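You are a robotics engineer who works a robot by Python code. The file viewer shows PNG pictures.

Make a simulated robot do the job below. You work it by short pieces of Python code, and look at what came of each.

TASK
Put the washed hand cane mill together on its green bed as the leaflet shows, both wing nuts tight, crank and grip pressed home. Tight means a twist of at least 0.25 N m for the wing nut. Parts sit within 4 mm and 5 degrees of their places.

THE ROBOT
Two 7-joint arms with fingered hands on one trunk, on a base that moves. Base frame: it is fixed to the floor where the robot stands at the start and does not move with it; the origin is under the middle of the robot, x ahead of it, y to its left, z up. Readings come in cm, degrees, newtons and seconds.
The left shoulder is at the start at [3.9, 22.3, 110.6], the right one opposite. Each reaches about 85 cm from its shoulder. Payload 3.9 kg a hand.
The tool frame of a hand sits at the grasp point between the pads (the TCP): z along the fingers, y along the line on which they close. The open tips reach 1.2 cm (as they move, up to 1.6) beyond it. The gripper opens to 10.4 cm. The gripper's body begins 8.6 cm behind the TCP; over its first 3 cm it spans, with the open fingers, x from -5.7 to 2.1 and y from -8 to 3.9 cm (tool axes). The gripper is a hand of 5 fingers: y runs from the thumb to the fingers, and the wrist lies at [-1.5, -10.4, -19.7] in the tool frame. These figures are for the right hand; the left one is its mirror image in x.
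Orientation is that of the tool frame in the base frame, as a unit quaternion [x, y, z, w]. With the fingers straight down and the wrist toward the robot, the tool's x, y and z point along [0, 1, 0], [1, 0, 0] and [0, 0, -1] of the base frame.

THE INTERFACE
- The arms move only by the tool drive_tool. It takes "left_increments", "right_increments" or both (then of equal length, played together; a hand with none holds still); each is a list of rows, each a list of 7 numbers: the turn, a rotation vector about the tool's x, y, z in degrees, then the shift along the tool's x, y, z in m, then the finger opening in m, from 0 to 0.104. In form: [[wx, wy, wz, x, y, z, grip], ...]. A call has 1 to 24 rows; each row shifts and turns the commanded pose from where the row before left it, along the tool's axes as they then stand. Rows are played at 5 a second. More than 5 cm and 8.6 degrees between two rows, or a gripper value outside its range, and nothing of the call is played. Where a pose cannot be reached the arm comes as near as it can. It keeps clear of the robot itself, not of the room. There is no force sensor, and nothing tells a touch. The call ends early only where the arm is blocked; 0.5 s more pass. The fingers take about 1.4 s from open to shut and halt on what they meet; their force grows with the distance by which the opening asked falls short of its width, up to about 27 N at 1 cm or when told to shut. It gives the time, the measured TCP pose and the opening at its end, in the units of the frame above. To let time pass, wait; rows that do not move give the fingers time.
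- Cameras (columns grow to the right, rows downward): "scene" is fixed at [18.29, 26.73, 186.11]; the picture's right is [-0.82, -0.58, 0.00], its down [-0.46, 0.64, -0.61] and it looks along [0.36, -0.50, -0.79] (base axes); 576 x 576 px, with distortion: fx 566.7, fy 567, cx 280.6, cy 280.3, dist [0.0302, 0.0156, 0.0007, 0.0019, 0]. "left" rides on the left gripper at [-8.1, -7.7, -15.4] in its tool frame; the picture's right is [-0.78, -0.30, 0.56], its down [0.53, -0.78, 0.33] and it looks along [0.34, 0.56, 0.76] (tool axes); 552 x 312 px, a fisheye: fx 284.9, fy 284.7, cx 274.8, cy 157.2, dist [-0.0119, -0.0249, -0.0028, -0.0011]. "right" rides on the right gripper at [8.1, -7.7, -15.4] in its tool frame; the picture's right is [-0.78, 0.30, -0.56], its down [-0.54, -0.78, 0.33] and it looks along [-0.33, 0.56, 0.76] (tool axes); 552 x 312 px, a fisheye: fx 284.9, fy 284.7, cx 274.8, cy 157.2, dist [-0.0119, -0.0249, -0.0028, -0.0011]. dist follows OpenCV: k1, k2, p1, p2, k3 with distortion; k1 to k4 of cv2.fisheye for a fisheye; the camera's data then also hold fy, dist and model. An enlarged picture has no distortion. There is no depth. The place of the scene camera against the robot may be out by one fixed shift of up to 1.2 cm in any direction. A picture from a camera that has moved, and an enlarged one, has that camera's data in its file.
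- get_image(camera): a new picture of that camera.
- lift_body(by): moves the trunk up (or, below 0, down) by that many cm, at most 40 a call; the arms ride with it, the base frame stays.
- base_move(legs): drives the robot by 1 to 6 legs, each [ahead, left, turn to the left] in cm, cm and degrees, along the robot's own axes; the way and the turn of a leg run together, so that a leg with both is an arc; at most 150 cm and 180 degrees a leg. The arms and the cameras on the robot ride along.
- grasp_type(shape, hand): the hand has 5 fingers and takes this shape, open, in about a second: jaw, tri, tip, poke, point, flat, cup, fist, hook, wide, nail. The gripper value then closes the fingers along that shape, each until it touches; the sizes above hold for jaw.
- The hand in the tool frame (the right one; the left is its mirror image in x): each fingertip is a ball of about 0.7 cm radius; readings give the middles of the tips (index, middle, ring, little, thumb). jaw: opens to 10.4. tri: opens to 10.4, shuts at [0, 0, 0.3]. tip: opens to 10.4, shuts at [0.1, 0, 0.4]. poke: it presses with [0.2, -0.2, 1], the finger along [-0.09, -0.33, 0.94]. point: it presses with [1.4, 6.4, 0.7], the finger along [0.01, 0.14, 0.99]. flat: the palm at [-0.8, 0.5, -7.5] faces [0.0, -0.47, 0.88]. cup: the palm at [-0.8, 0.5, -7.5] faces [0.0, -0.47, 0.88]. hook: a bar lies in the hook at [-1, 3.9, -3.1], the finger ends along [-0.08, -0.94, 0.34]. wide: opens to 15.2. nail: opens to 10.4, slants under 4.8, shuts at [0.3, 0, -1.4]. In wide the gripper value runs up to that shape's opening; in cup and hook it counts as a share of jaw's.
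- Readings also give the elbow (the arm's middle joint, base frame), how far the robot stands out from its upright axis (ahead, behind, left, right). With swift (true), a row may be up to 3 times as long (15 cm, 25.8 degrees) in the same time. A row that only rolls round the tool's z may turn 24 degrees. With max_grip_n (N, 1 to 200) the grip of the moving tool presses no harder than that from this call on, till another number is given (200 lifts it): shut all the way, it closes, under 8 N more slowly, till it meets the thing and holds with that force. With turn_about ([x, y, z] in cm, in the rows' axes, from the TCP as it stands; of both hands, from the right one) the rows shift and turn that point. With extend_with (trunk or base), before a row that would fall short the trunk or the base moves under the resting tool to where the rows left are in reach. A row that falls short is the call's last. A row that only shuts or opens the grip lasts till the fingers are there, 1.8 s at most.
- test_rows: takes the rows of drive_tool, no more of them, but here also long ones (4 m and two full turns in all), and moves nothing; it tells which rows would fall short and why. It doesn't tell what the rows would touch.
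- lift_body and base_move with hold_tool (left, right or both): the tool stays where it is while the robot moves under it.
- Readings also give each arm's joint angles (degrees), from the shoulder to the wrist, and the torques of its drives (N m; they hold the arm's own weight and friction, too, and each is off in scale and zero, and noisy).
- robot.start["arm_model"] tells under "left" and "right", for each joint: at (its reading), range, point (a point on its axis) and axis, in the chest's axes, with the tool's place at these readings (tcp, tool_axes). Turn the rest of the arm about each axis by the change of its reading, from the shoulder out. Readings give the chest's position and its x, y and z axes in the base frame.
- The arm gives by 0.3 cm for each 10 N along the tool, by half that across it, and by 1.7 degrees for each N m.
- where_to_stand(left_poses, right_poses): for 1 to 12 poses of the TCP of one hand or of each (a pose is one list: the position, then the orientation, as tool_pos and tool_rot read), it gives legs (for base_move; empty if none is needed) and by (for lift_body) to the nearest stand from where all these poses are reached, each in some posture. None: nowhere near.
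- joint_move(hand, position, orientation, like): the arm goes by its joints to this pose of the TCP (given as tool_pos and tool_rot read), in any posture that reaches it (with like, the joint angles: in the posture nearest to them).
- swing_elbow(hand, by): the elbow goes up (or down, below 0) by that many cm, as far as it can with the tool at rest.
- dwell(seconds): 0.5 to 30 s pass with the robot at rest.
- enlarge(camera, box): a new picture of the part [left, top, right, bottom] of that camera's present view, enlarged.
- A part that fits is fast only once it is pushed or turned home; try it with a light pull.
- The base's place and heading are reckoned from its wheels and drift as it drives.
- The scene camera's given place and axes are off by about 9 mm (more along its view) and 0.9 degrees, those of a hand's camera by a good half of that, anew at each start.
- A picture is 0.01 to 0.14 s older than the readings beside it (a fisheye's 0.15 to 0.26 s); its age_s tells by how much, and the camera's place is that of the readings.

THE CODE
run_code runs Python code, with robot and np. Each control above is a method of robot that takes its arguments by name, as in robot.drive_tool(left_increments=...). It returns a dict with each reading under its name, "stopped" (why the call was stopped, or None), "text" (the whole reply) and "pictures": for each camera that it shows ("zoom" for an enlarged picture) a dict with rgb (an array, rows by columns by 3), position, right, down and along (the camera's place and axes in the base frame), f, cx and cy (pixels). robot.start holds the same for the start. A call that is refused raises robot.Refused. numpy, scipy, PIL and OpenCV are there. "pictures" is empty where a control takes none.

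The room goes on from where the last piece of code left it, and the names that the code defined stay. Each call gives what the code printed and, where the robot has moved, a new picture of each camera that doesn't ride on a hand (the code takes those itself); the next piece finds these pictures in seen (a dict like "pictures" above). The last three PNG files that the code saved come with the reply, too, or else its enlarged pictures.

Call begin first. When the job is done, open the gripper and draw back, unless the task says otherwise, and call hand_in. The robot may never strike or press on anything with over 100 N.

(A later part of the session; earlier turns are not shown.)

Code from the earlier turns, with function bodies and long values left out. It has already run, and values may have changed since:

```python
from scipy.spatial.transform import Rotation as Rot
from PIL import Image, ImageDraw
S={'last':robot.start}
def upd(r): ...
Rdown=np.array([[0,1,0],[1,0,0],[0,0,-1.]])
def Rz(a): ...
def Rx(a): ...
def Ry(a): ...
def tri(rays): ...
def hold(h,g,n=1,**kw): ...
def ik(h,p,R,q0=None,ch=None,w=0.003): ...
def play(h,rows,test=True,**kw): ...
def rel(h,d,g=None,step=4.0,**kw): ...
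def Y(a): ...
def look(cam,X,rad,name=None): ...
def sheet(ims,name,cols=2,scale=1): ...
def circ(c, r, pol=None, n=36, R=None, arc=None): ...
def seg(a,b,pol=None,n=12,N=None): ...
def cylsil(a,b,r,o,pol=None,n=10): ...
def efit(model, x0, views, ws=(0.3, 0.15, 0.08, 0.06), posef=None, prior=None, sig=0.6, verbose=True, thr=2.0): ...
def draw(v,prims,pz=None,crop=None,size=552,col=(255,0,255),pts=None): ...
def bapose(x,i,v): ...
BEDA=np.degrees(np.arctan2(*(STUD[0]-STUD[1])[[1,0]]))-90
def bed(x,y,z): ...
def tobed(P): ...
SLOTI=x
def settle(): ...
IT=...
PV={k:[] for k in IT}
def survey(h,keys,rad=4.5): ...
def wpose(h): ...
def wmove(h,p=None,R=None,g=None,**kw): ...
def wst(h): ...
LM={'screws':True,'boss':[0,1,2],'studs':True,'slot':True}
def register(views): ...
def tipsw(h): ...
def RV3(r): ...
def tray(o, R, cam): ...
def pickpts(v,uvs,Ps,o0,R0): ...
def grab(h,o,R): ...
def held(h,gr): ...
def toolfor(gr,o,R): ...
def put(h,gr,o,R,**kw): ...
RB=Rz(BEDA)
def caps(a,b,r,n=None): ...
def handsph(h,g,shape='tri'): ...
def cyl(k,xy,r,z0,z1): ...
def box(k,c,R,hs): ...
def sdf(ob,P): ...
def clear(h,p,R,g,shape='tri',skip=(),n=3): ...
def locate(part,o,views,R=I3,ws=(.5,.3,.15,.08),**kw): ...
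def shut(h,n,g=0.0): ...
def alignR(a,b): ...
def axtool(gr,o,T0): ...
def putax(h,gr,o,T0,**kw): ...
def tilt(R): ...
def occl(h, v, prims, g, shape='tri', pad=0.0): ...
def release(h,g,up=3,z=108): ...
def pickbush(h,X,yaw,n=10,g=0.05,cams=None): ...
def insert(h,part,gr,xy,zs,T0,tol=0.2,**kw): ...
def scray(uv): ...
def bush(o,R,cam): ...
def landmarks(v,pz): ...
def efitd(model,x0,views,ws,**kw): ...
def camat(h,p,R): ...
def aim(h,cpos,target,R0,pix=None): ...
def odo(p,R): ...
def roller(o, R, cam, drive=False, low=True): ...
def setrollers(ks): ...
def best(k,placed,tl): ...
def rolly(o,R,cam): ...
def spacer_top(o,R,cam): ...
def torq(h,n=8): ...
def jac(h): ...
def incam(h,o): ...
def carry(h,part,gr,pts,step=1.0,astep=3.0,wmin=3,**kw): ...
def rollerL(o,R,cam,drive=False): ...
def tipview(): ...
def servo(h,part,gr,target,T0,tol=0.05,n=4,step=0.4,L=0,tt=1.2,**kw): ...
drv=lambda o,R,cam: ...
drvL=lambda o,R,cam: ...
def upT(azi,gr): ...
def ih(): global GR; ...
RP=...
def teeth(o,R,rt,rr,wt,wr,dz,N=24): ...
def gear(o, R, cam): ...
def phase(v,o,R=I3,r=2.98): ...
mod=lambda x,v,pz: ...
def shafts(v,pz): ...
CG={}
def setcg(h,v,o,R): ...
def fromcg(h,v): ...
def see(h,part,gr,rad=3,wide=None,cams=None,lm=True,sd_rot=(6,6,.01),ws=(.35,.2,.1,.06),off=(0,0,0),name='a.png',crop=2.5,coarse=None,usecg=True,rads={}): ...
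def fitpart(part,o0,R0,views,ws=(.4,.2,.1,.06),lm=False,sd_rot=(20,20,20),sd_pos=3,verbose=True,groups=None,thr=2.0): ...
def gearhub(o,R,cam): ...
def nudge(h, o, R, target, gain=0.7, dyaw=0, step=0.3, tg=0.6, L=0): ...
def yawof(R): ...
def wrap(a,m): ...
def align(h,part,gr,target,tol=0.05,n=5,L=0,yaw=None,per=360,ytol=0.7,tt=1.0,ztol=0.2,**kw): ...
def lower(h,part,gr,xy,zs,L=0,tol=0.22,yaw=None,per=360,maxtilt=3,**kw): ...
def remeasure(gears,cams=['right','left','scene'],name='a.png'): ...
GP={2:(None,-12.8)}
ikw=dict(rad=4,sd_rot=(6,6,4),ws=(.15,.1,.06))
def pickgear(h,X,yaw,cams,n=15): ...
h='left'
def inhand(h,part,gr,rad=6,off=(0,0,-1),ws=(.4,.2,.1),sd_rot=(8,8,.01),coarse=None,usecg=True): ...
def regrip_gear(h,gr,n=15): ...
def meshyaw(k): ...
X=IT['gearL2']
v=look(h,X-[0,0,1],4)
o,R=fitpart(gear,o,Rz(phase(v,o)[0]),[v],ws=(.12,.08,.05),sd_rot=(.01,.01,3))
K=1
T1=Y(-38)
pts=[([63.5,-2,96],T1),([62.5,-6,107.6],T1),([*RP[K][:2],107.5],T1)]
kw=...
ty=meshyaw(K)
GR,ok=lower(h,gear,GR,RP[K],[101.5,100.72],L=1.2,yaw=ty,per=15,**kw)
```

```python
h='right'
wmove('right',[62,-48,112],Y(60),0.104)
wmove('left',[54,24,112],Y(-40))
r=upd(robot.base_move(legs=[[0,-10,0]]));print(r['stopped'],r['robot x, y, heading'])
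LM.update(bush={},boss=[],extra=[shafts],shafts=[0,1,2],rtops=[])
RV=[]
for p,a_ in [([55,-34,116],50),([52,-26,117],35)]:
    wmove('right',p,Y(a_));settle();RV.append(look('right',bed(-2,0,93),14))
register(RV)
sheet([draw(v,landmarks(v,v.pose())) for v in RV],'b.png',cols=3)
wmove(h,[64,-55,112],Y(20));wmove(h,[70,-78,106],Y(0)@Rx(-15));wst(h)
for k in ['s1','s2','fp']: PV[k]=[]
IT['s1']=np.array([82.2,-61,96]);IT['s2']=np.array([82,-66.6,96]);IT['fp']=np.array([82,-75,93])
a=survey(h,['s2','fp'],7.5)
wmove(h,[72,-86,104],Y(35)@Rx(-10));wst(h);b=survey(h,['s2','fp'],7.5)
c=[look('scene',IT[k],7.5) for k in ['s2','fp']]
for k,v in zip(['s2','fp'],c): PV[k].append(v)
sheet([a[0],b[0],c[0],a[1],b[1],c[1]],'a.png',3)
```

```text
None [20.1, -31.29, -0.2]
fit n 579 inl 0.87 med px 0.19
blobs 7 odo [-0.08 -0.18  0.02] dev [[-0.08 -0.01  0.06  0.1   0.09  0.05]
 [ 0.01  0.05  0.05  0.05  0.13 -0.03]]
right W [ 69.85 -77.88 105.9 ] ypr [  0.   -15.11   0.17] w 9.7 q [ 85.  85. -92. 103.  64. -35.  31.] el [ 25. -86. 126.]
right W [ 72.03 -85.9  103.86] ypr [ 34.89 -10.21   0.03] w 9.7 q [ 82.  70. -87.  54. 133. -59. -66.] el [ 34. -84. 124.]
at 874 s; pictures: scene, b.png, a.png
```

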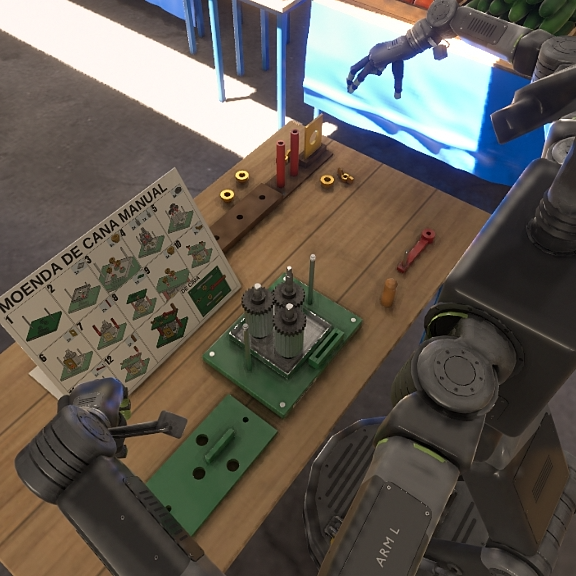

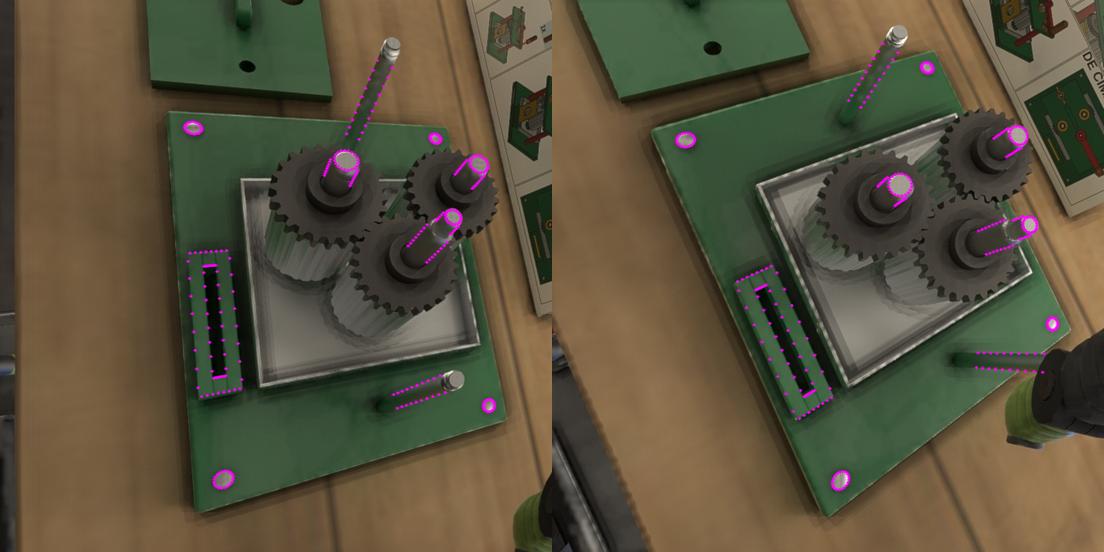

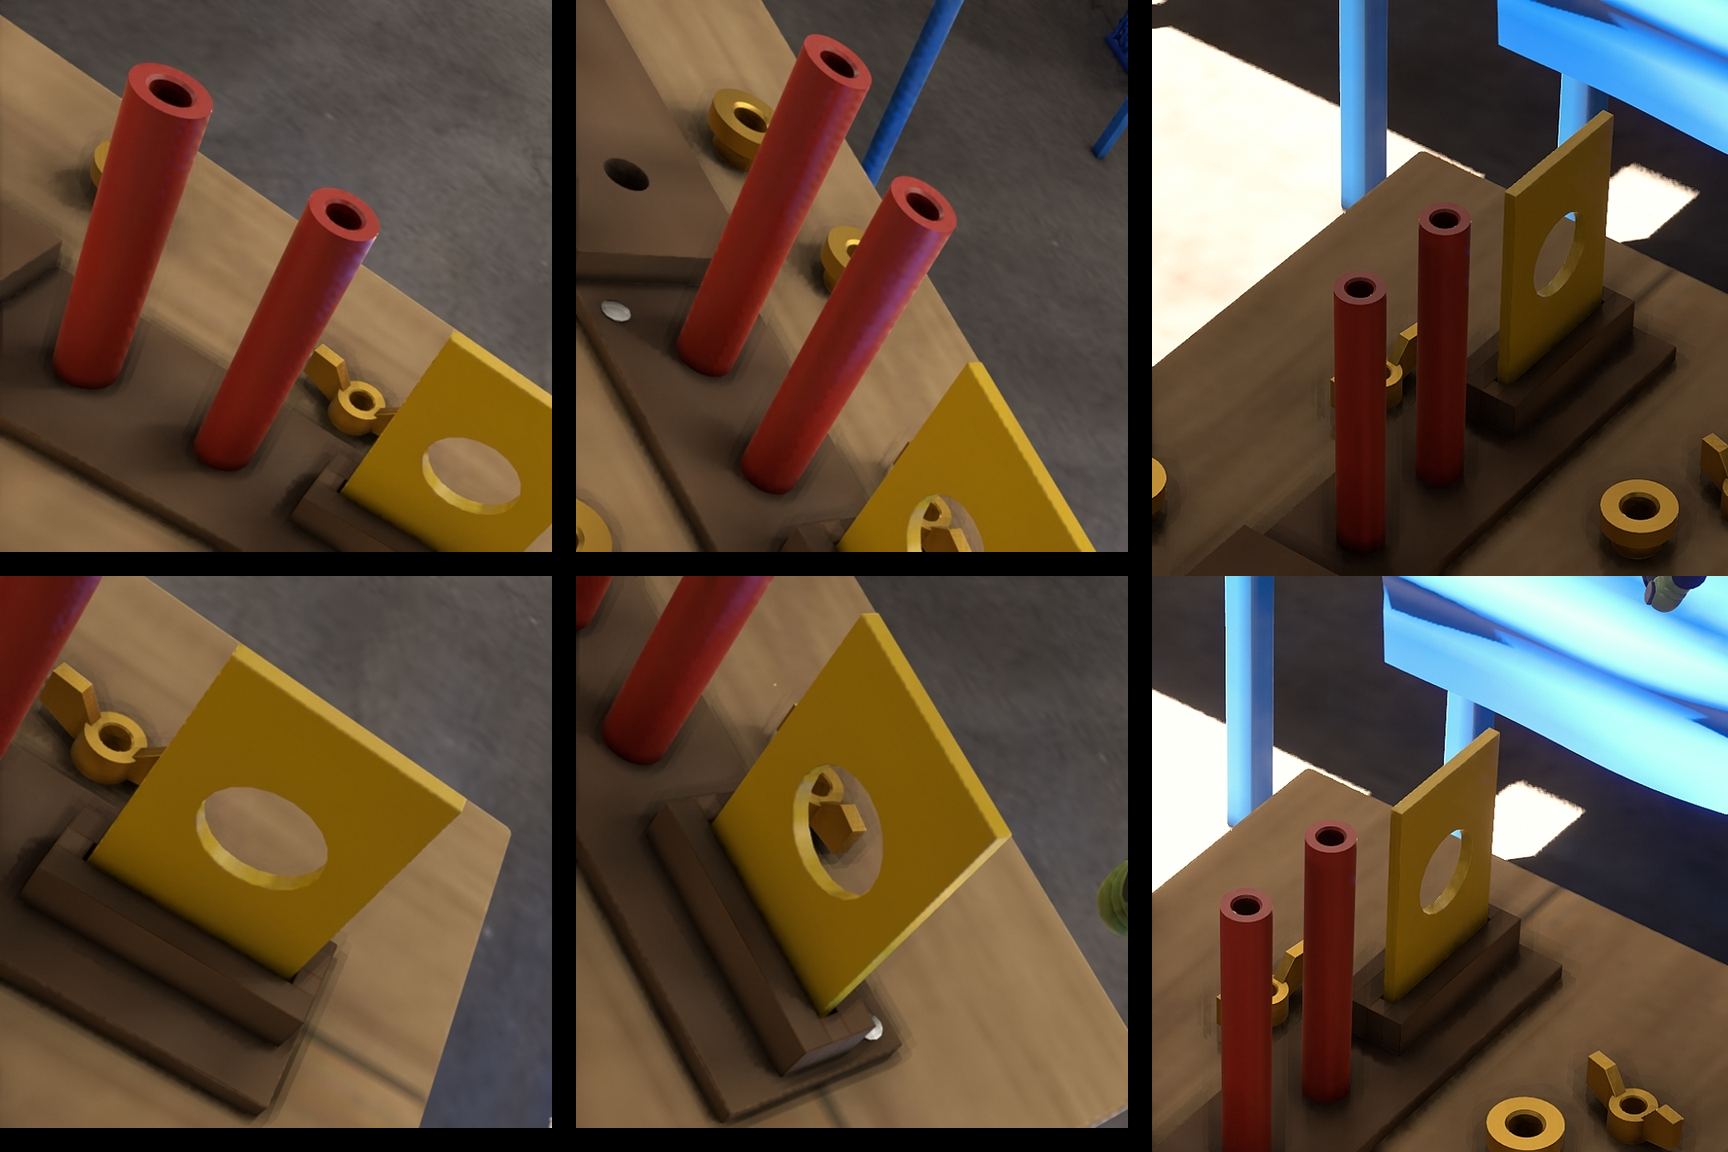

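```python
vs=PV['fp']
A1,e1=tri([vs[0].ray((238,650-576)),vs[1].ray((869-576,616-576)),vs[2].ray((1397-1152,809-576))])
A2,e2=tri([vs[0].ray((463,806-576)),vs[1].ray((1006-576,836-576)),vs[2].ray((1495-1152,733-576))]);print(A1,A2,e1,e2)
FD=dict(w=6.9,t=.5,H=10.0,hz=4.4,hr=1.7)
def plate(o,R,cam,w=None,t=None,H=None,hz=None,hr=None,vis=None):   # origin: middle of the top edge; x across the thickness
    w=w or FD['w'];t=t or FD['t'];H=H or FD['H'];hz=hz or FD['hz'];hr=hr or FD['hr'];vis=vis or FD.get('vis',7.3)
    P=lambda x,y,z:o+R@np.array([x,y,z]);sx=np.sign((cam-o)@R[:,0]);pr=[]
    pr+=[seg(P(s_*t/2,-w/2,0),P(s_*t/2,w/2,0),None,16,N=R[:,0]*s_) for s_ in(1,-1)]
    cy=(cam-o)@R[:,1]
    for s_ in(1,-1):
        xs=sx if s_*cy<w/2 else -sx
        pr.append(seg(P(xs*t/2,s_*w/2,0),P(xs*t/2,s_*w/2,-vis),None,20,N=R[:,1]*s_))
    Rc=R@np.array([[0,0,1],[1,0,0],[0,1,0.]])
    pr.append(circ(P(sx*t/2,0,-hz),hr,None,48,Rc))
    if vis>H-.5: pr.append(seg(P(sx*t/2,-w/2,-H),P(sx*t/2,w/2,-H),None,16,N=-R[:,2]))
    return pr
o0=(A1+A2)/2;a0=np.degrees(np.arctan2(*(A1-A2)[[1,0]]))-90
Hc,e_=tri([vs[0].ray((261,838-576)),vs[1].ray((838-576,832-576))]);print(Hc)
mod=lambda x,v,pz:plate(x[:3],Rz(x[3])@Ry(x[4]),pz[0],x[5],x[6],10,x[7],x[8])
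x=efitd(mod,[*o0,a0,0,np.linalg.norm(A1-A2),.5,o0[2]-Hc[2],1.7],vs,(.3,.2,.1,.06));print(x);FP0=(x[:3],Rz(x[3])@Ry(x[4]));FD.update(w=x[5],t=x[6],hz=x[7],hr=x[8])
ims=[draw(v,mod(x,v,v.pose()),crop=1.2) for v in vs]
vs=PV['s2'];SP={}
for k,uvs in [('s1',[(170,91),(838-576,64),(1360-1152,288)]),('s2',[(343,214),(924-576,205),(1444-1152,219)])]:
    X,e_=tri([v.ray(uv) for v,uv in zip(vs,uvs)])
    mod=lambda x,v,pz:[circ(x[:3],x[3],None,36),circ(x[:3],x[4],None,24),circ([x[0],x[1],x[5]],x[3],('R',1),36,arc='near')]+cylsil(x[:3]-[0,0,.5],x[:3]-[0,0,12],x[3],pz[0],('R',1),16)
    x=efitd(mod,[*X,1.0,.58,X[2]-13],vs,(.3,.2,.1,.06));print(k,x);SP[k]=x[:3]
ims+=[draw(v,mod(x,v,v.pose()),crop=1.2) for v in vs]
sheet(ims,'a.png',3)
```

```text
[ 81.51 -70.58  98.54] [ 81.34 -77.48  98.47] [0.16258105927241345, 0.14777502347263113, 0.10086534980661195] [0.14322479518488992, 0.09847546900855565, 0.11152604753334623]
[ 81.62 -73.89  93.01]
fit n 352 inl 0.91 med px 0.25
[ 81.41 -73.87  98.57  -1.99   0.16   6.89   0.56   5.05   1.89]
fit n 317 inl 0.98 med px 0.12
s1 [ 81.83 -60.54 100.06   1.05   0.63  86.9 ]
fit n 325 inl 0.98 med px 0.14
s2 [ 81.64 -66.01 100.05   1.04   0.63  86.87]
at 874 s; pictures: a.png
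```

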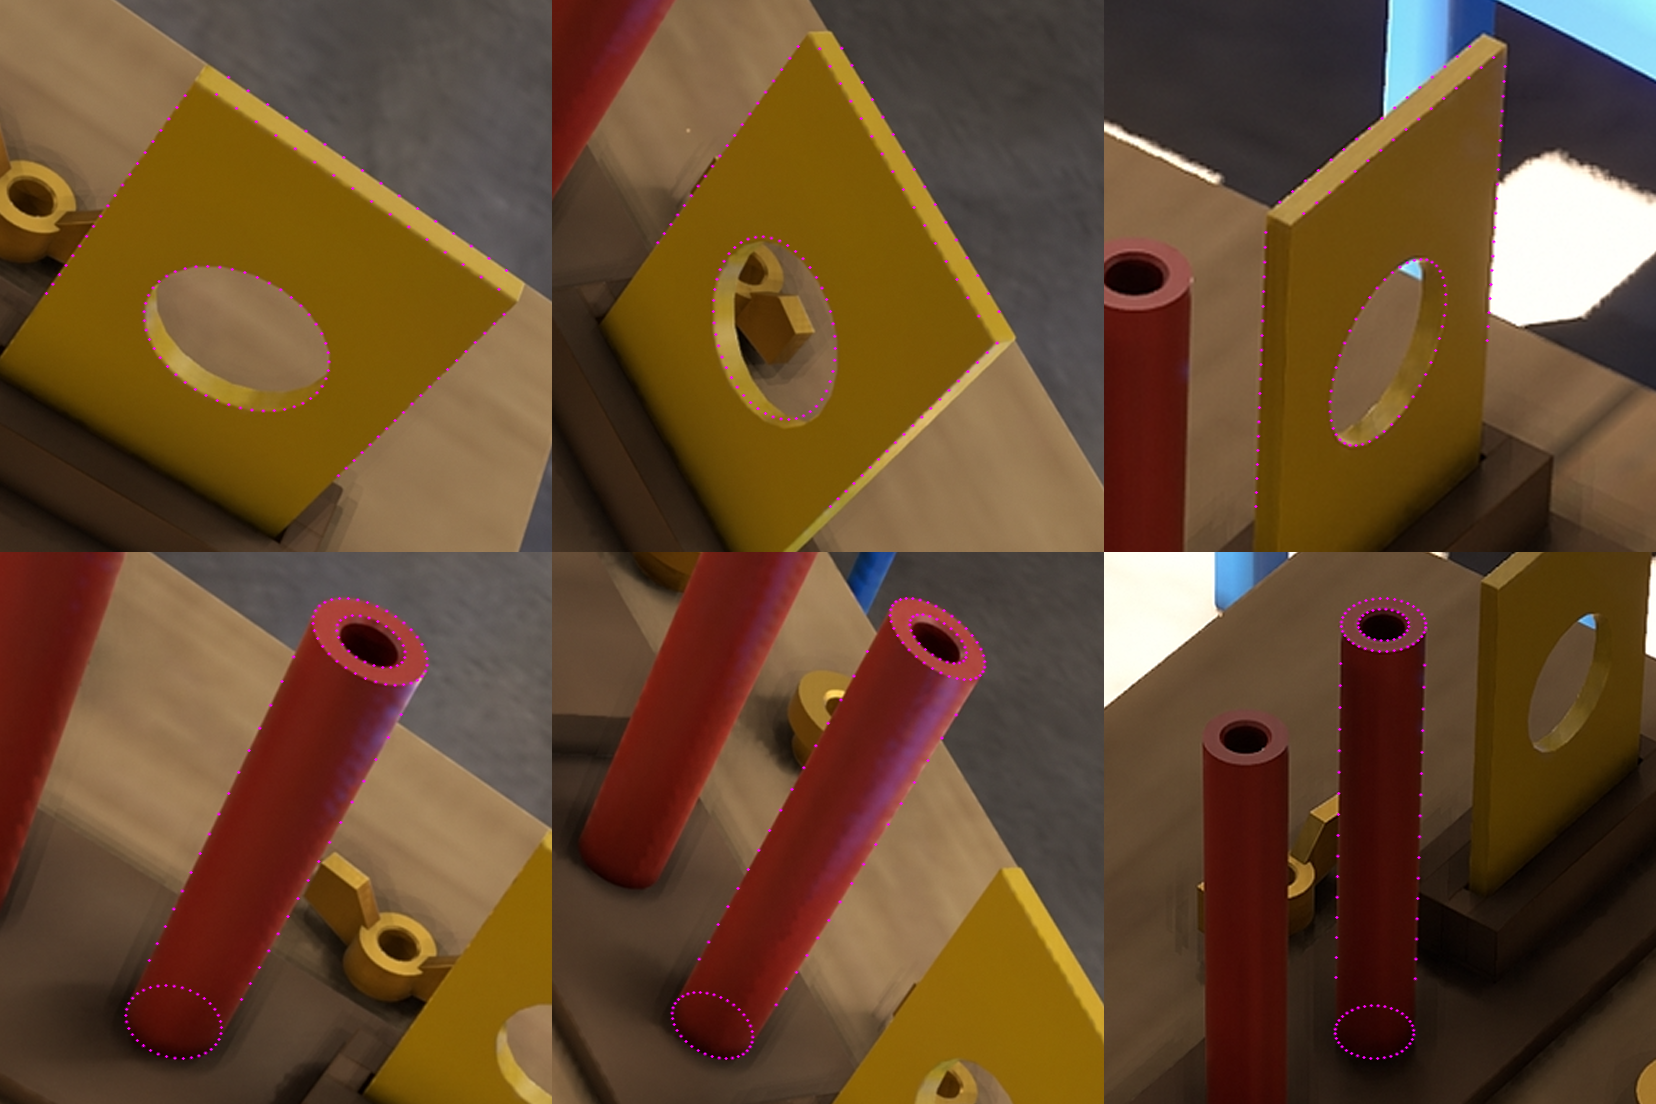

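```python
cyl('s1',SP['s1'],1.05,86,100.1);cyl('s2',SP['s2'],1.05,86,100.1)
o,R=FP0;T0=Y(yawof(R));CG.pop(h,None)
print(clear(h,o+[0,0,-1],T0,3),clear(h,bed(-9.52,-2.48,98.6),Y(BEDA),2.5))
wmove(h,[76,-76,106],T0,0.03);wmove(h,o+[0,0,3],T0);settle();wst(h)
a=[look(h,o-[0,0,3],6),look('scene',o-[0,0,3],7)];o,R=fitpart(plate,o,R,a,ws=(.4,.25,.15,.08),sd_rot=(1,1,1))
wmove(h,o+[0,0,-1.0],T0,step=0.8)
pkw=dict(rad=6,off=(0,0,-4),sd_rot=(5,5,5),ws=(.3,.15,.08))
GR,oi,_=inhand(h,plate,grab(h,o,R),usecg=False,**pkw)
if np.abs(oi[:2]).max()>0.15: rel(h,wpose(h)[1]@[oi[0],oi[1],0]*.8);GR,oi,_=inhand(h,plate,grab(h,o,R),usecg=False,**pkw)
hold(h,0.012,2);shut(h,14);upd(robot.dwell(seconds=1.0));print(S['last']['right_fingertips'])
rel(h,[0,0,1.0],step=0.3);GR,oi,_=inhand(h,plate,GR,**pkw)
rel(h,[0,0,2.5],step=0.4)
GR=see(h,plate,GR,rad=7.5,lm=False,off=(0,0,-5),sd_rot=(5,5,5),ws=(.3,.15,.08),crop=1.8)
```

```text
[(5.5, 's2', (1.0, 2.0, 0.0)), (10.7, 'b3', (0.0, -2.0, 0.0)), (10.8, 's1', (1.0, 2.0, 0.0))] [(0.6, 'G0', (1.0, 3.0, -1.0)), (1.4, 'R0', (1.0, 3.0, -1.0)), (2.1, 'G2', (-1.0, 3.0, -2.0))]
right W [ 81.5  -74.07 101.53] ypr [-1.92 -0.32  0.01] w 2.6 q [  91.   55. -102.   68.   82.  -44.   20.] el [ 41. -80. 126.]
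fit n 212 inl 0.92 med px 0.23
 part [ 81.25 -73.75  98.82] ypr [-1.74  0.13 -0.01] sd [0.07 0.09 0.09 0.12 0.08 0.08]
  t 882.7 w 2.6 inl 0.86 in hand [-0.13  0.19 -0.86] axis [0.07 0.06]
  t 883.8 w 2.6 inl 0.82 in hand [-0.02  0.1  -0.71] axis [-0.06  0.25]
grip 0.0 [[1.02, 0.68, 0.55], [-0.93, 0.78, 0.37], [-2.5, -0.66, -5.87], [-3.59, -0.81, -6.49], [-0.02, -0.91, 0.33]]
[[0.91, 0.72, 0.41], [-0.81, 0.71, 0.39], [-2.5, -0.64, -6.46], [-3.74, -0.67, -7.03], [-0.02, -0.91, 0.33]]
  t 889.1 w 0.0 inl 0.88 in hand [ 0.02 -0.23 -0.91] axis [-0.31 -1.2 ]
n 183 inl 0.93 bed [ 27.59 -49.39 102.3 ] tilt [ 0.24 -0.72] yaw 0.2 in hand [-0.08 -0.37 -0.88] dev [-0.01 -0.04 -0.1  -0.12  0.02  0.05]
at 891 s; pictures: scene, a.png
```

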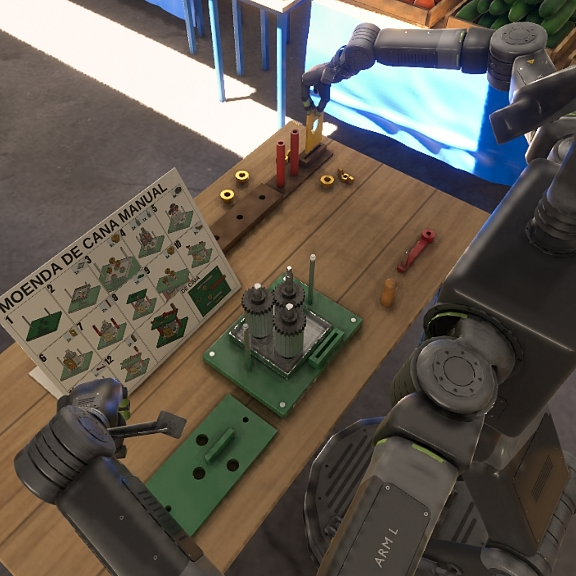

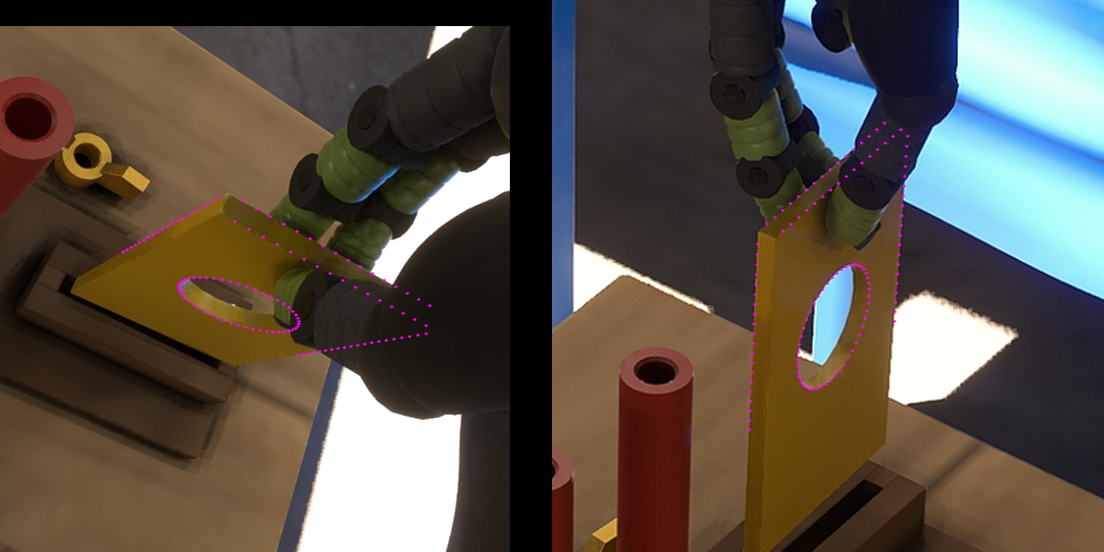

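```python
o,R=see.pose
x=efit(lambda x,v,pz:plate(o,R,pz[0],H=x[0],vis=x[0]-.1)[-1:],[11.6],see.views,(.8,.4,.2,.1));print(x);FD['H']=float(x[0]);FD['vis']=FD['H']-.1
SC=bed((SLOTI[0]+SLOTI[1])/2,(SLOTI[2]+SLOTI[3])/2,90.2)
OBSL=aim('left',[43.5,10,106],SC+[0,0,3],Y(-70));print(OBSL[0],Rot.from_matrix(OBSL[1]@Rdown.T).as_euler('ZYX',degrees=True),clear('left',*OBSL,2),ik('left',*odo(*OBSL)))
wmove('left',[54,8,106],Y(-65),0.02);wmove('left',*OBSL);wst('left')
def carry2(h,part,gr,pts,step=1.2,astep=3.0,**kw):
    _,o0,_=inhand(h,part,gr,**kw)
    for p,R in pts:
        put(h,gr,p,R,step=step,astep=astep);gr,oi,inl=inhand(h,part,gr,**kw)
        if np.linalg.norm(oi-o0)>0.5 or inl<0.3:
            Image.fromarray(draw(inhand.v,part(*inhand.pose,inhand.v.pose()[0]))).save('a.png');raise RuntimeError('slip')
    return gr
GR=carry2(h,plate,GR,[([76,-73,105],RB),([62,-52,106],RB),([49,-41,106],RB),([SC[0]-.5,SC[1]-5,105],RB),([SC[0],SC[1],104],RB)],**pkw);wst(h)
LM['extra']=[shafts]
kw=dict(rad=7.5,wide=(SC+[2,0,0],8),cams=['right','left','scene'],off=(0,0,-6),crop=1.4,sd_rot=(5,5,5),ws=(.25,.15,.08,.05))
GR=see(h,plate,GR,**kw)
sheet([draw(v,landmarks(v,v.pose())+plate(*see.pose,v.pose()[0])) for v in see.views[3:]],'b.png',3)
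```

```text
fit n 32 inl 0.44 med px 0.94
[11.91]
[50.92 -5.   96.94] [-78.73 -36.15 -13.29] [(6.2, 'stud0', (1.0, 3.0, -1.0)), (10.6, 'G0', (-1.0, 3.0, -1.0)), (11.0, 'R0', (-1.0, 3.0, -1.0))] (array([  52.55,   78.92,  -83.94,   96.  ,  164.  ,  -64.91, -104.7 ]), np.float64(0.008571398590972105))
left W [50.9  -5.   96.89] ypr [-78.84 -36.2  -13.59] w 1.85 q [  58.   80.  -89.   97.  165.  -65. -104.] el [ 28.  23. 121.]
  t 896.0 w 0.0 inl 0.77 in hand [ 0.06 -0.31 -1.13] axis [1.36 0.49]
  t 898.0 w 0.0 inl 0.80 in hand [ 0.09 -0.33 -1.17] axis [1.3  0.53]
  t 903.2 w 0.0 inl 0.76 in hand [ 0.1  -0.33 -1.13] axis [1.3  0.36]
NOT PLAYED: right hand would fall short: row 11, 12, 13, 14, 15 (row 11: joint 4 at its end (1 is at the shoulder); short by 0.8 cm and 0.0 degrees; the last pose is in reach with the trunk moved by -15.0 cm; with extend_with the robot looks for a place from which the rows are in reach)
right fingertips at the last pose, as now bent (base frame): [[50.1, -40.0, 104.3], [50.1, -41.7, 104.3], [48.7, -43.3, 111.2], [48.4, -44.5, 111.7], [48.5, -40.7, 104.4]]
Traceback (most recent call last):
  File "code34", line 3, in put
    p,T=toolfor(gr,o,R);return wmove(h,p,T,**kw)
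                               ~~~~~^^^^^^^^^^^^
  File "code29", line 5, in wmove
    return move(h,None if p is None else ODO[0].T@(np.array(p,float)-ODO[1]),None if R is None else ODO[0].T@R,g,**kw)
  File "code14", line 20, in move
    return play(h,mkrows(p0,R0,p0 if p is None else np.array(p,float),R0 if R is None else R,G[h] if g is None else g,step,astep),test,**kw)
  File "code14", line 13, in play
    print('NOT PLAYED:',t); raise RuntimeError('unreachable')
                            ^^^^^^^^^^^^^^^^^^^^^^^^^^^^^^^^^
RuntimeError: unreachable
at 903 s; pictures: scene, 1791_zoom.png, 1795_zoom.png, 1799_zoom.png
```

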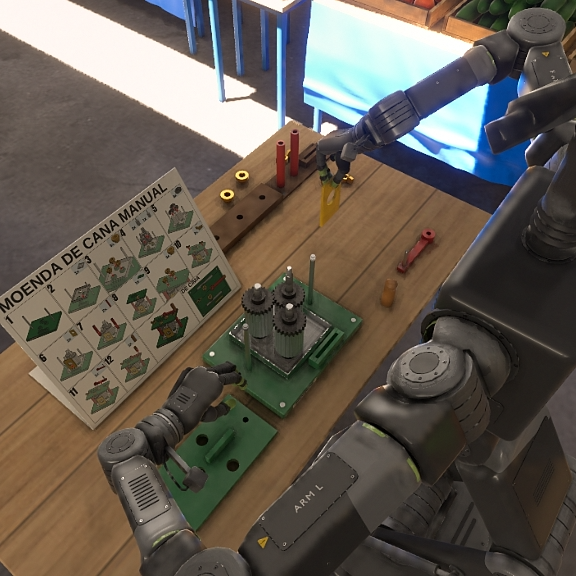

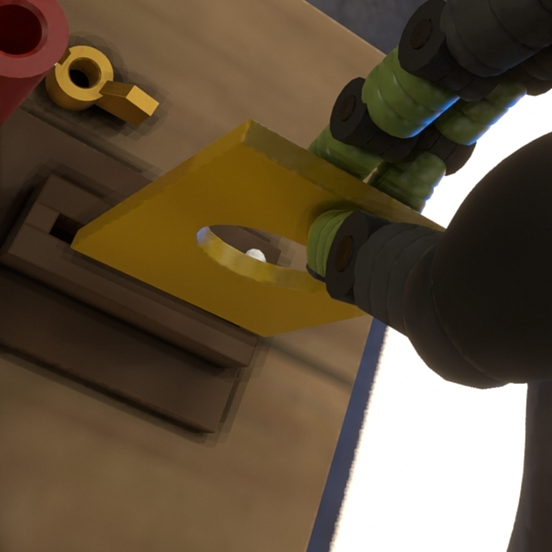

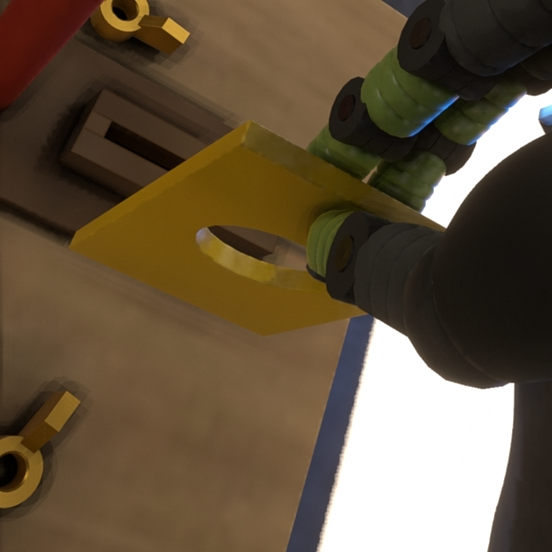

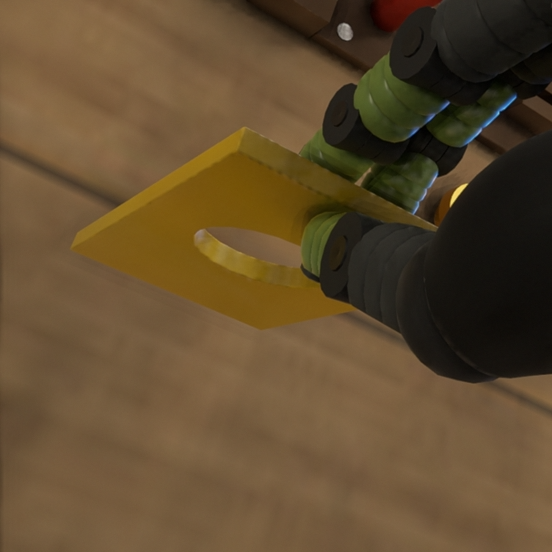

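```python
r=upd(robot.base_move(legs=[[-9,5,0]],hold_tool='both'));print(r['stopped'],r['robot x, y, heading']);wst('left');wst('right')
settle();RV=[look('left',bed(-4,0,93),13)];register(RV)
GR,oi,_=inhand(h,plate,GR,**pkw)
GR=carry2(h,plate,GR,[([50,-42,106],RB),([SC[0]-.3,SC[1]-5,105],RB),([SC[0],SC[1],104],RB)],**pkw);wst(h)
LM['extra']=[shafts]
kw=dict(rad=7.5,wide=(SC+[2,0,0],8),cams=['right','left','scene'],off=(0,0,-6),crop=1.4,sd_rot=(5,5,5),ws=(.25,.15,.08,.05))
GR=see(h,plate,GR,**kw)
sheet([draw(v,landmarks(v,v.pose())+plate(*see.pose,v.pose()[0])) for v in see.views[3:]],'b.png',3)
```

```text
None [11.02, -26.61, -0.3]
left W [51.16 -4.94 96.84] ypr [-78.8  -36.19 -13.72] w 1.85 q [ 60.  64. -82.  85. 160. -64. -95.] el [ 26.  24. 117.]
right W [ 62.77 -52.13 104.85] ypr [-3.87 -0.29  0.98] w 0.0 q [ 102.   56. -106.  109.   60.  -62.   66.] el [ 32. -75. 129.]
fit n 251 inl 0.74 med px 0.39
blobs 1 odo [-0.15 -0.2  -0.09] dev [[ 0.02  0.04  0.02 -0.08  0.08 -0.09]]
  t 907.5 w 0.0 inl 0.77 in hand [ 0.08 -0.34 -1.16] axis [1.22 0.79]
  t 908.1 w 0.0 inl 0.79 in hand [ 0.08 -0.32 -1.12] axis [1.26 0.82]
  t 911.9 w 0.0 inl 0.72 in hand [ 0.05 -0.32 -1.09] axis [1.21 0.99]
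  t 915.1 w 0.0 inl 0.81 in hand [ 0.06 -0.31 -1.07] axis [0.5  0.97]
  t 917.2 w 0.0 inl 0.77 in hand [ 0.05 -0.3  -1.05] axis [0.44 0.98]
right W [ 45.54 -26.07 102.91] ypr [-5.61 -0.94  0.69] w 0.0 q [  95.   14. -101.  127.   54.  -97.  119.] el [ 44. -55. 129.]
n 766 inl 0.75 bed [ -9.33  -2.49 103.71] tilt [ 0.25 -0.09] yaw -0.9 in hand [ 0.12 -0.14 -0.79] dev [-0.22 -0.04  0.16 -0.05  0.07 -0.2 ]
at 918 s; pictures: scene, a.png, b.png
```

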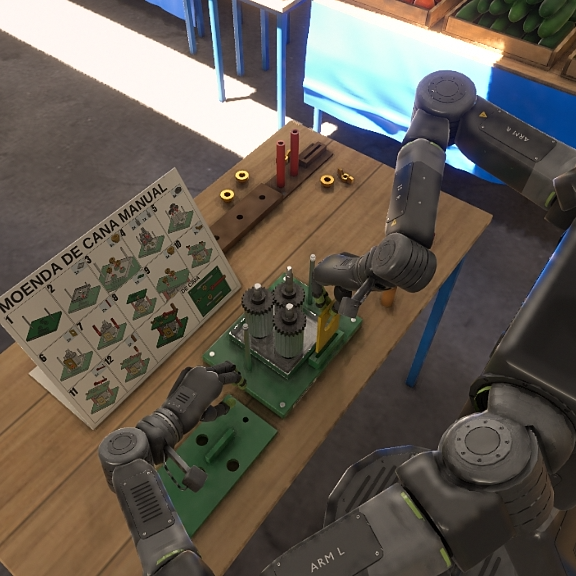

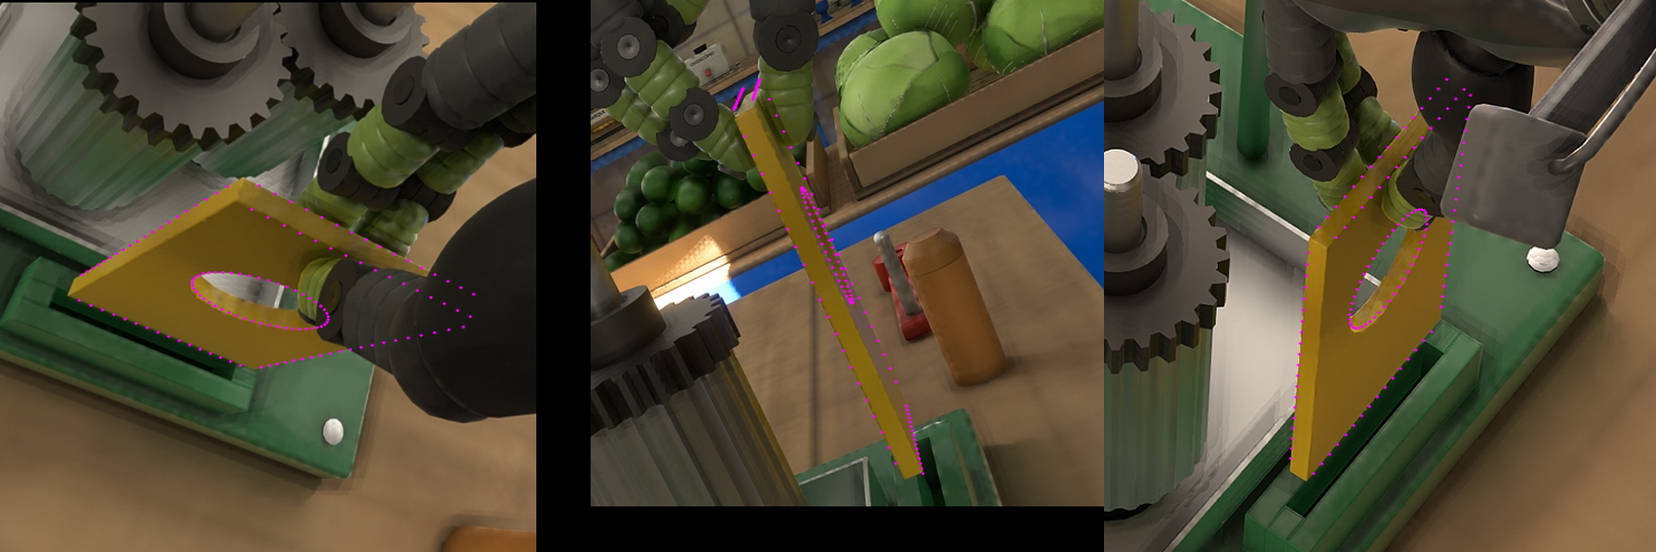

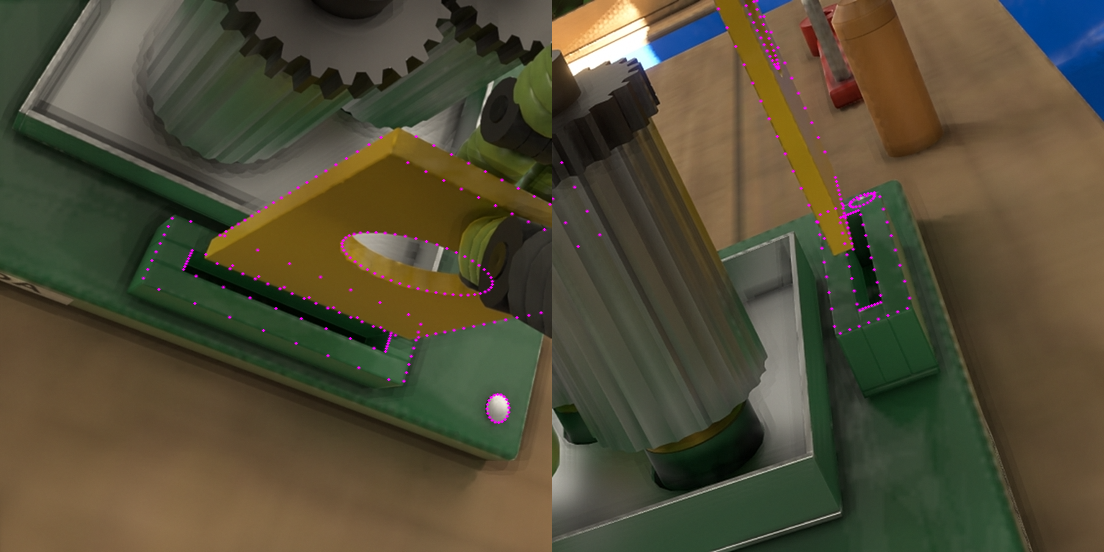

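```python
vs=see.views[:3];o,R=see.pose
x=efit(lambda x,v,pz:plate(o+x[:3],RV3(x[3:6])@R,pz[0],x[6],x[7],x[8],x[9],x[10],vis=x[8]-.1),[0,0,0,0,0,0,FD['w'],FD['t'],FD['H'],FD['hz'],FD['hr']],vs,(.3,.15,.08,.05));print(x)
FD.update(w=x[6],t=x[7],H=x[8],hz=x[9],hr=x[10],vis=x[8]-.1);see.pose=(o+x[:3],RV3(x[3:6])@R)
H=FD['H']
GR=align(h,plate,GR,np.r_[SC[:2],90.2+H+0.3],tol=0.045,L=H,yaw=BEDA,ytol=0.4,tt=0.6,ztol=0.12,n=7,**kw)
vs=[look(c,SC,3) for c in ['right','left','scene']]
for v,u in zip(vs,see.views): v.d=u.d.copy()
sheet([draw(v,landmarks(v,v.pose())+plate(*see.pose,v.pose()[0])) for v in vs],'b.png',3)
```

```text
fit n 366 inl 0.85 med px 0.29
[ 0.08 -0.11 -0.24  0.83  0.62  0.28  6.92  0.58 11.43  5.04  1.9 ]
n 684 inl 0.86 bed [ -9.41  -2.59 101.84] tilt [ 0.07 -0.2 ] yaw -1.0 in hand [-0.04 -0.04 -0.44] dev [-0.18 -0.04  0.14 -0.    0.26 -0.21]
n 682 inl 0.84 bed [ -9.47  -2.47 101.91] tilt [ 0.13 -0.15] yaw -1.5 in hand [-0.08 -0.03 -0.64] dev [-0.22  0.    0.19 -0.01  0.29 -0.1 ]
n 677 inl 0.83 bed [ -9.46  -2.45 101.91] tilt [ 0.08 -0.15] yaw -2.1 in hand [-0.06 -0.02 -0.64] dev [-0.21 -0.01  0.17  0.    0.27 -0.12]
n 654 inl 0.81 bed [ -9.56  -2.48 101.91] tilt [ 0.08 -0.09] yaw -2.1 in hand [-0.01 -0.15 -0.59] dev [-0.15  0.05  0.29 -0.03  0.21 -0.2 ]
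n 672 inl 0.81 bed [ -9.53  -2.43 101.98] tilt [ 0.19 -0.06] yaw -1.6 in hand [-0.02 -0.14 -0.6 ] dev [-0.16 -0.03  0.24 -0.04  0.27 -0.21]
n 673 inl 0.82 bed [ -9.53  -2.44 101.96] tilt [ 0.2 -0.1] yaw -1.6 in hand [-0.02 -0.14 -0.58] dev [-0.16 -0.02  0.24 -0.03  0.27 -0.21]
n 656 inl 0.85 bed [ -9.51  -2.54 101.88] tilt [0.22 0.87] yaw -2.1 in hand [-0.03 -0.03 -0.5 ] dev [-0.18  0.04  0.15 -0.02  0.17 -0.16]
   err [-0.04 -0.23]
at 926 s; pictures: scene, a.png, b.png
```

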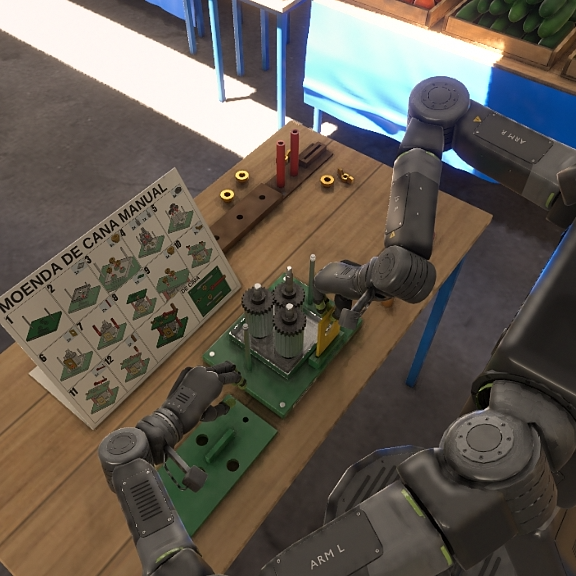

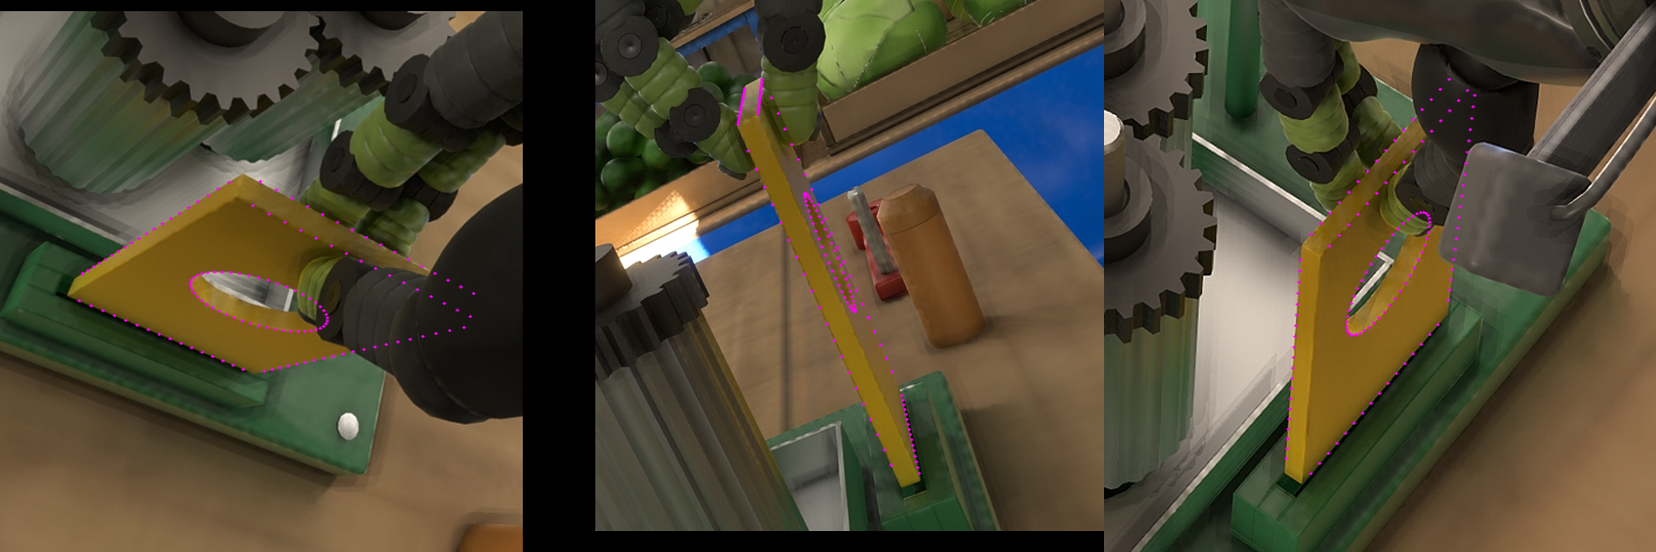

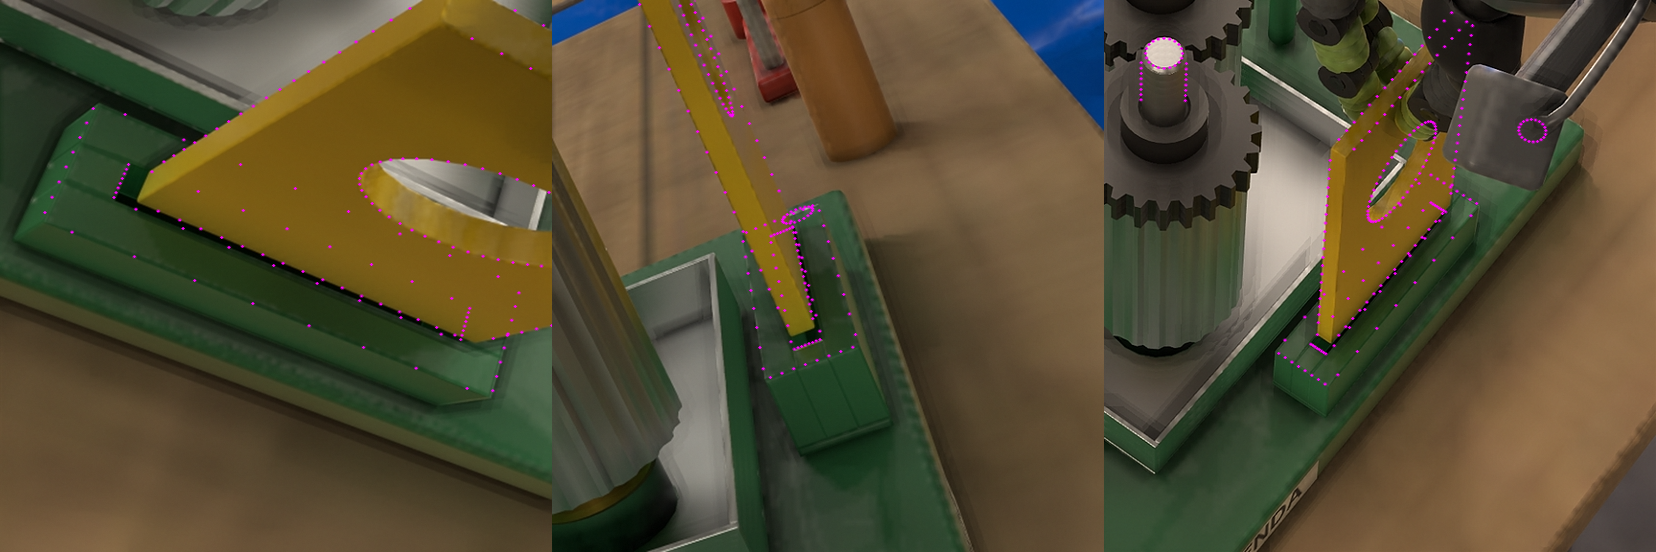

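```python
def perr():
    o,R=see.pose;b=o-H*R[:,2];return tobed(b)[0]-tobed(SC)[0],wrap(yawof(R)-BEDA,360)
done=False
for attempt in range(4):
    for i in range(6):
        e,ey=perr();print('  bottom',e,'yaw %.2f'%ey)
        if abs(e[0])+abs(ey)*0.06<0.06 and abs(e[1])<0.09 and e[2]<0.4: break
        nudge(h,*see.pose,np.r_[SC[:2],90.2+H+0.2],gain=0.6,dyaw=-0.5*ey,L=H,tg=0.3);GR=see(h,plate,GR,**kw)
    z0=see.pose[0][2]
    rel(h,[0,0,-(z0-90.2-H)-0.35],step=0.15);GR=see(h,plate,GR,**kw);e,ey=perr();print('after descent',e,ey)
    if e[2]<-0.15: done=True;break
    rel(h,[0,0,0.55],step=0.3);GR=see(h,plate,GR,**kw)
print(done)
```

```text
bottom [-0.03 -0.23  0.26] yaw -0.54
n 683 inl 0.84 bed [ -9.47  -2.39 101.8 ] tilt [-0.12  0.72] yaw -2.5 in hand [ 0.09 -0.11 -0.52] dev [-0.2   0.08  0.11  0.05  0.2  -0.11]
  bottom [ 0.08 -0.05  0.18] yaw -0.86
n 675 inl 0.84 bed [ -9.46  -2.49 101.78] tilt [0.27 0.3 ] yaw -2.0 in hand [-0.09 -0.04 -0.6 ] dev [-0.1  -0.01  0.1  -0.02  0.17 -0.15]
  bottom [ 0.01 -0.07  0.16] yaw -0.37
n 651 inl 0.80 bed [ -9.51  -2.46 101.47] tilt [0.12 3.52] yaw -2.5 in hand [ 0.11 -0.07 -0.52] dev [-0.15  0.02  0.08  0.02  0.19 -0.1 ]
after descent [ 0.   -0.68 -0.14] -0.9196654257773105
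n 673 inl 0.82 bed [ -9.52  -2.47 101.87] tilt [0.18 0.95] yaw -2.1 in hand [-0.1  -0.04 -0.53] dev [-0.24  0.13  0.2   0.02  0.32 -0.16]
  bottom [-0.03 -0.17  0.25] yaw -0.53
n 691 inl 0.82 bed [ -9.49  -2.34 101.93] tilt [-0.43 -0.4 ] yaw -1.2 in hand [-0.02 -0.04 -0.62] dev [-0.17 -0.04  0.03  0.05  0.11 -0.25]
  bottom [0.11 0.22 0.3 ] yaw 0.35
n 689 inl 0.85 bed [ -9.53  -2.49 101.69] tilt [-0.3   0.02] yaw -2.3 in hand [-0.09 -0.15 -0.58] dev [-0.3   0.02  0.16  0.02  0.26 -0.08]
  bottom [ 0.05 -0.01  0.06] yaw -0.74
n 628 inl 0.87 bed [ -9.58  -2.45 101.84] tilt [0.87 1.85] yaw -2.0 in hand [ 0.03 -0.01 -0.48] dev [-0.19  0.13  0.1  -0.06  0.25 -0.23]
  bottom [-0.23 -0.34  0.22] yaw -0.45
n 656 inl 0.81 bed [ -9.43  -2.4  101.76] tilt [0.84 1.36] yaw -1.6 in hand [ 0.02 -0.12 -0.51] dev [-0.25  0.03  0.14  0.03  0.16 -0.13]
  bottom [-0.08 -0.19  0.14] yaw 0.03
n 678 inl 0.85 bed [ -9.39  -2.36 101.82] tilt [0.57 1.04] yaw -1.6 in hand [-0.01 -0.07 -0.6 ] dev [-0.26  0.1   0.17  0.02  0.23 -0.12]
  bottom [ 0.02 -0.09  0.19] yaw 0.03
n 664 inl 0.81 bed [ -9.47  -2.26 101.52] tilt [0.35 2.95] yaw -1.2 in hand [ 0.15 -0.14 -0.43] dev [-0.21  0.03  0.16  0.09  0.15 -0.16]
after descent [-0.   -0.37 -0.09] 0.38153560059100755
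n 683 inl 0.82 bed [ -9.5   -2.39 101.95] tilt [-0.63 -0.94] yaw -0.2 in hand [-0.09 -0.11 -0.64] dev [-0.18 -0.01  0.02  0.06  0.21 -0.12]
  bottom [0.14 0.28 0.33] yaw 1.38
n 700 inl 0.83 bed [ -9.54  -2.41 101.79] tilt [-0.58 -0.94] yaw -0.8 in hand [ 0.06 -0.05 -0.48] dev [-0.17  0.04  0.12 -0.02  0.25 -0.07]
  bottom [0.09 0.26 0.17] yaw 0.85
n 677 inl 0.80 bed [ -9.52  -2.49 101.81] tilt [0.24 0.23] yaw -2.0 in hand [ 0.1  -0.01 -0.52] dev [-0.3  -0.02  0.2  -0.08  0.34 -0.08]
  bottom [-0.05 -0.06  0.18] yaw -0.45
n 672 inl 0.81 bed [ -9.52  -2.49 101.81] tilt [0.21 0.13] yaw -1.9 in hand [ 0.1   0.   -0.53] dev [-0.29 -0.03  0.2  -0.1   0.34 -0.04]
  bottom [-0.04 -0.04  0.19] yaw -0.35
n 675 inl 0.80 bed [ -9.51  -2.5  101.81] tilt [0.24 0.17] yaw -1.9 in hand [ 0.09  0.01 -0.53] dev [-0.3  -0.03  0.22 -0.11  0.32 -0.1 ]
  bottom [-0.04 -0.05  0.18] yaw -0.32
n 654 inl 0.78 bed [ -9.5   -2.45 101.32] tilt [0.02 0.57] yaw -1.0 in hand [ 0.11 -0.12 -0.51] dev [-0.24  0.02  0.22 -0.1   0.14 -0.21]
after descent [ 0.02 -0.08 -0.31] 0.5766446808268597
True
at 946 s; pictures: scene, a.png
```

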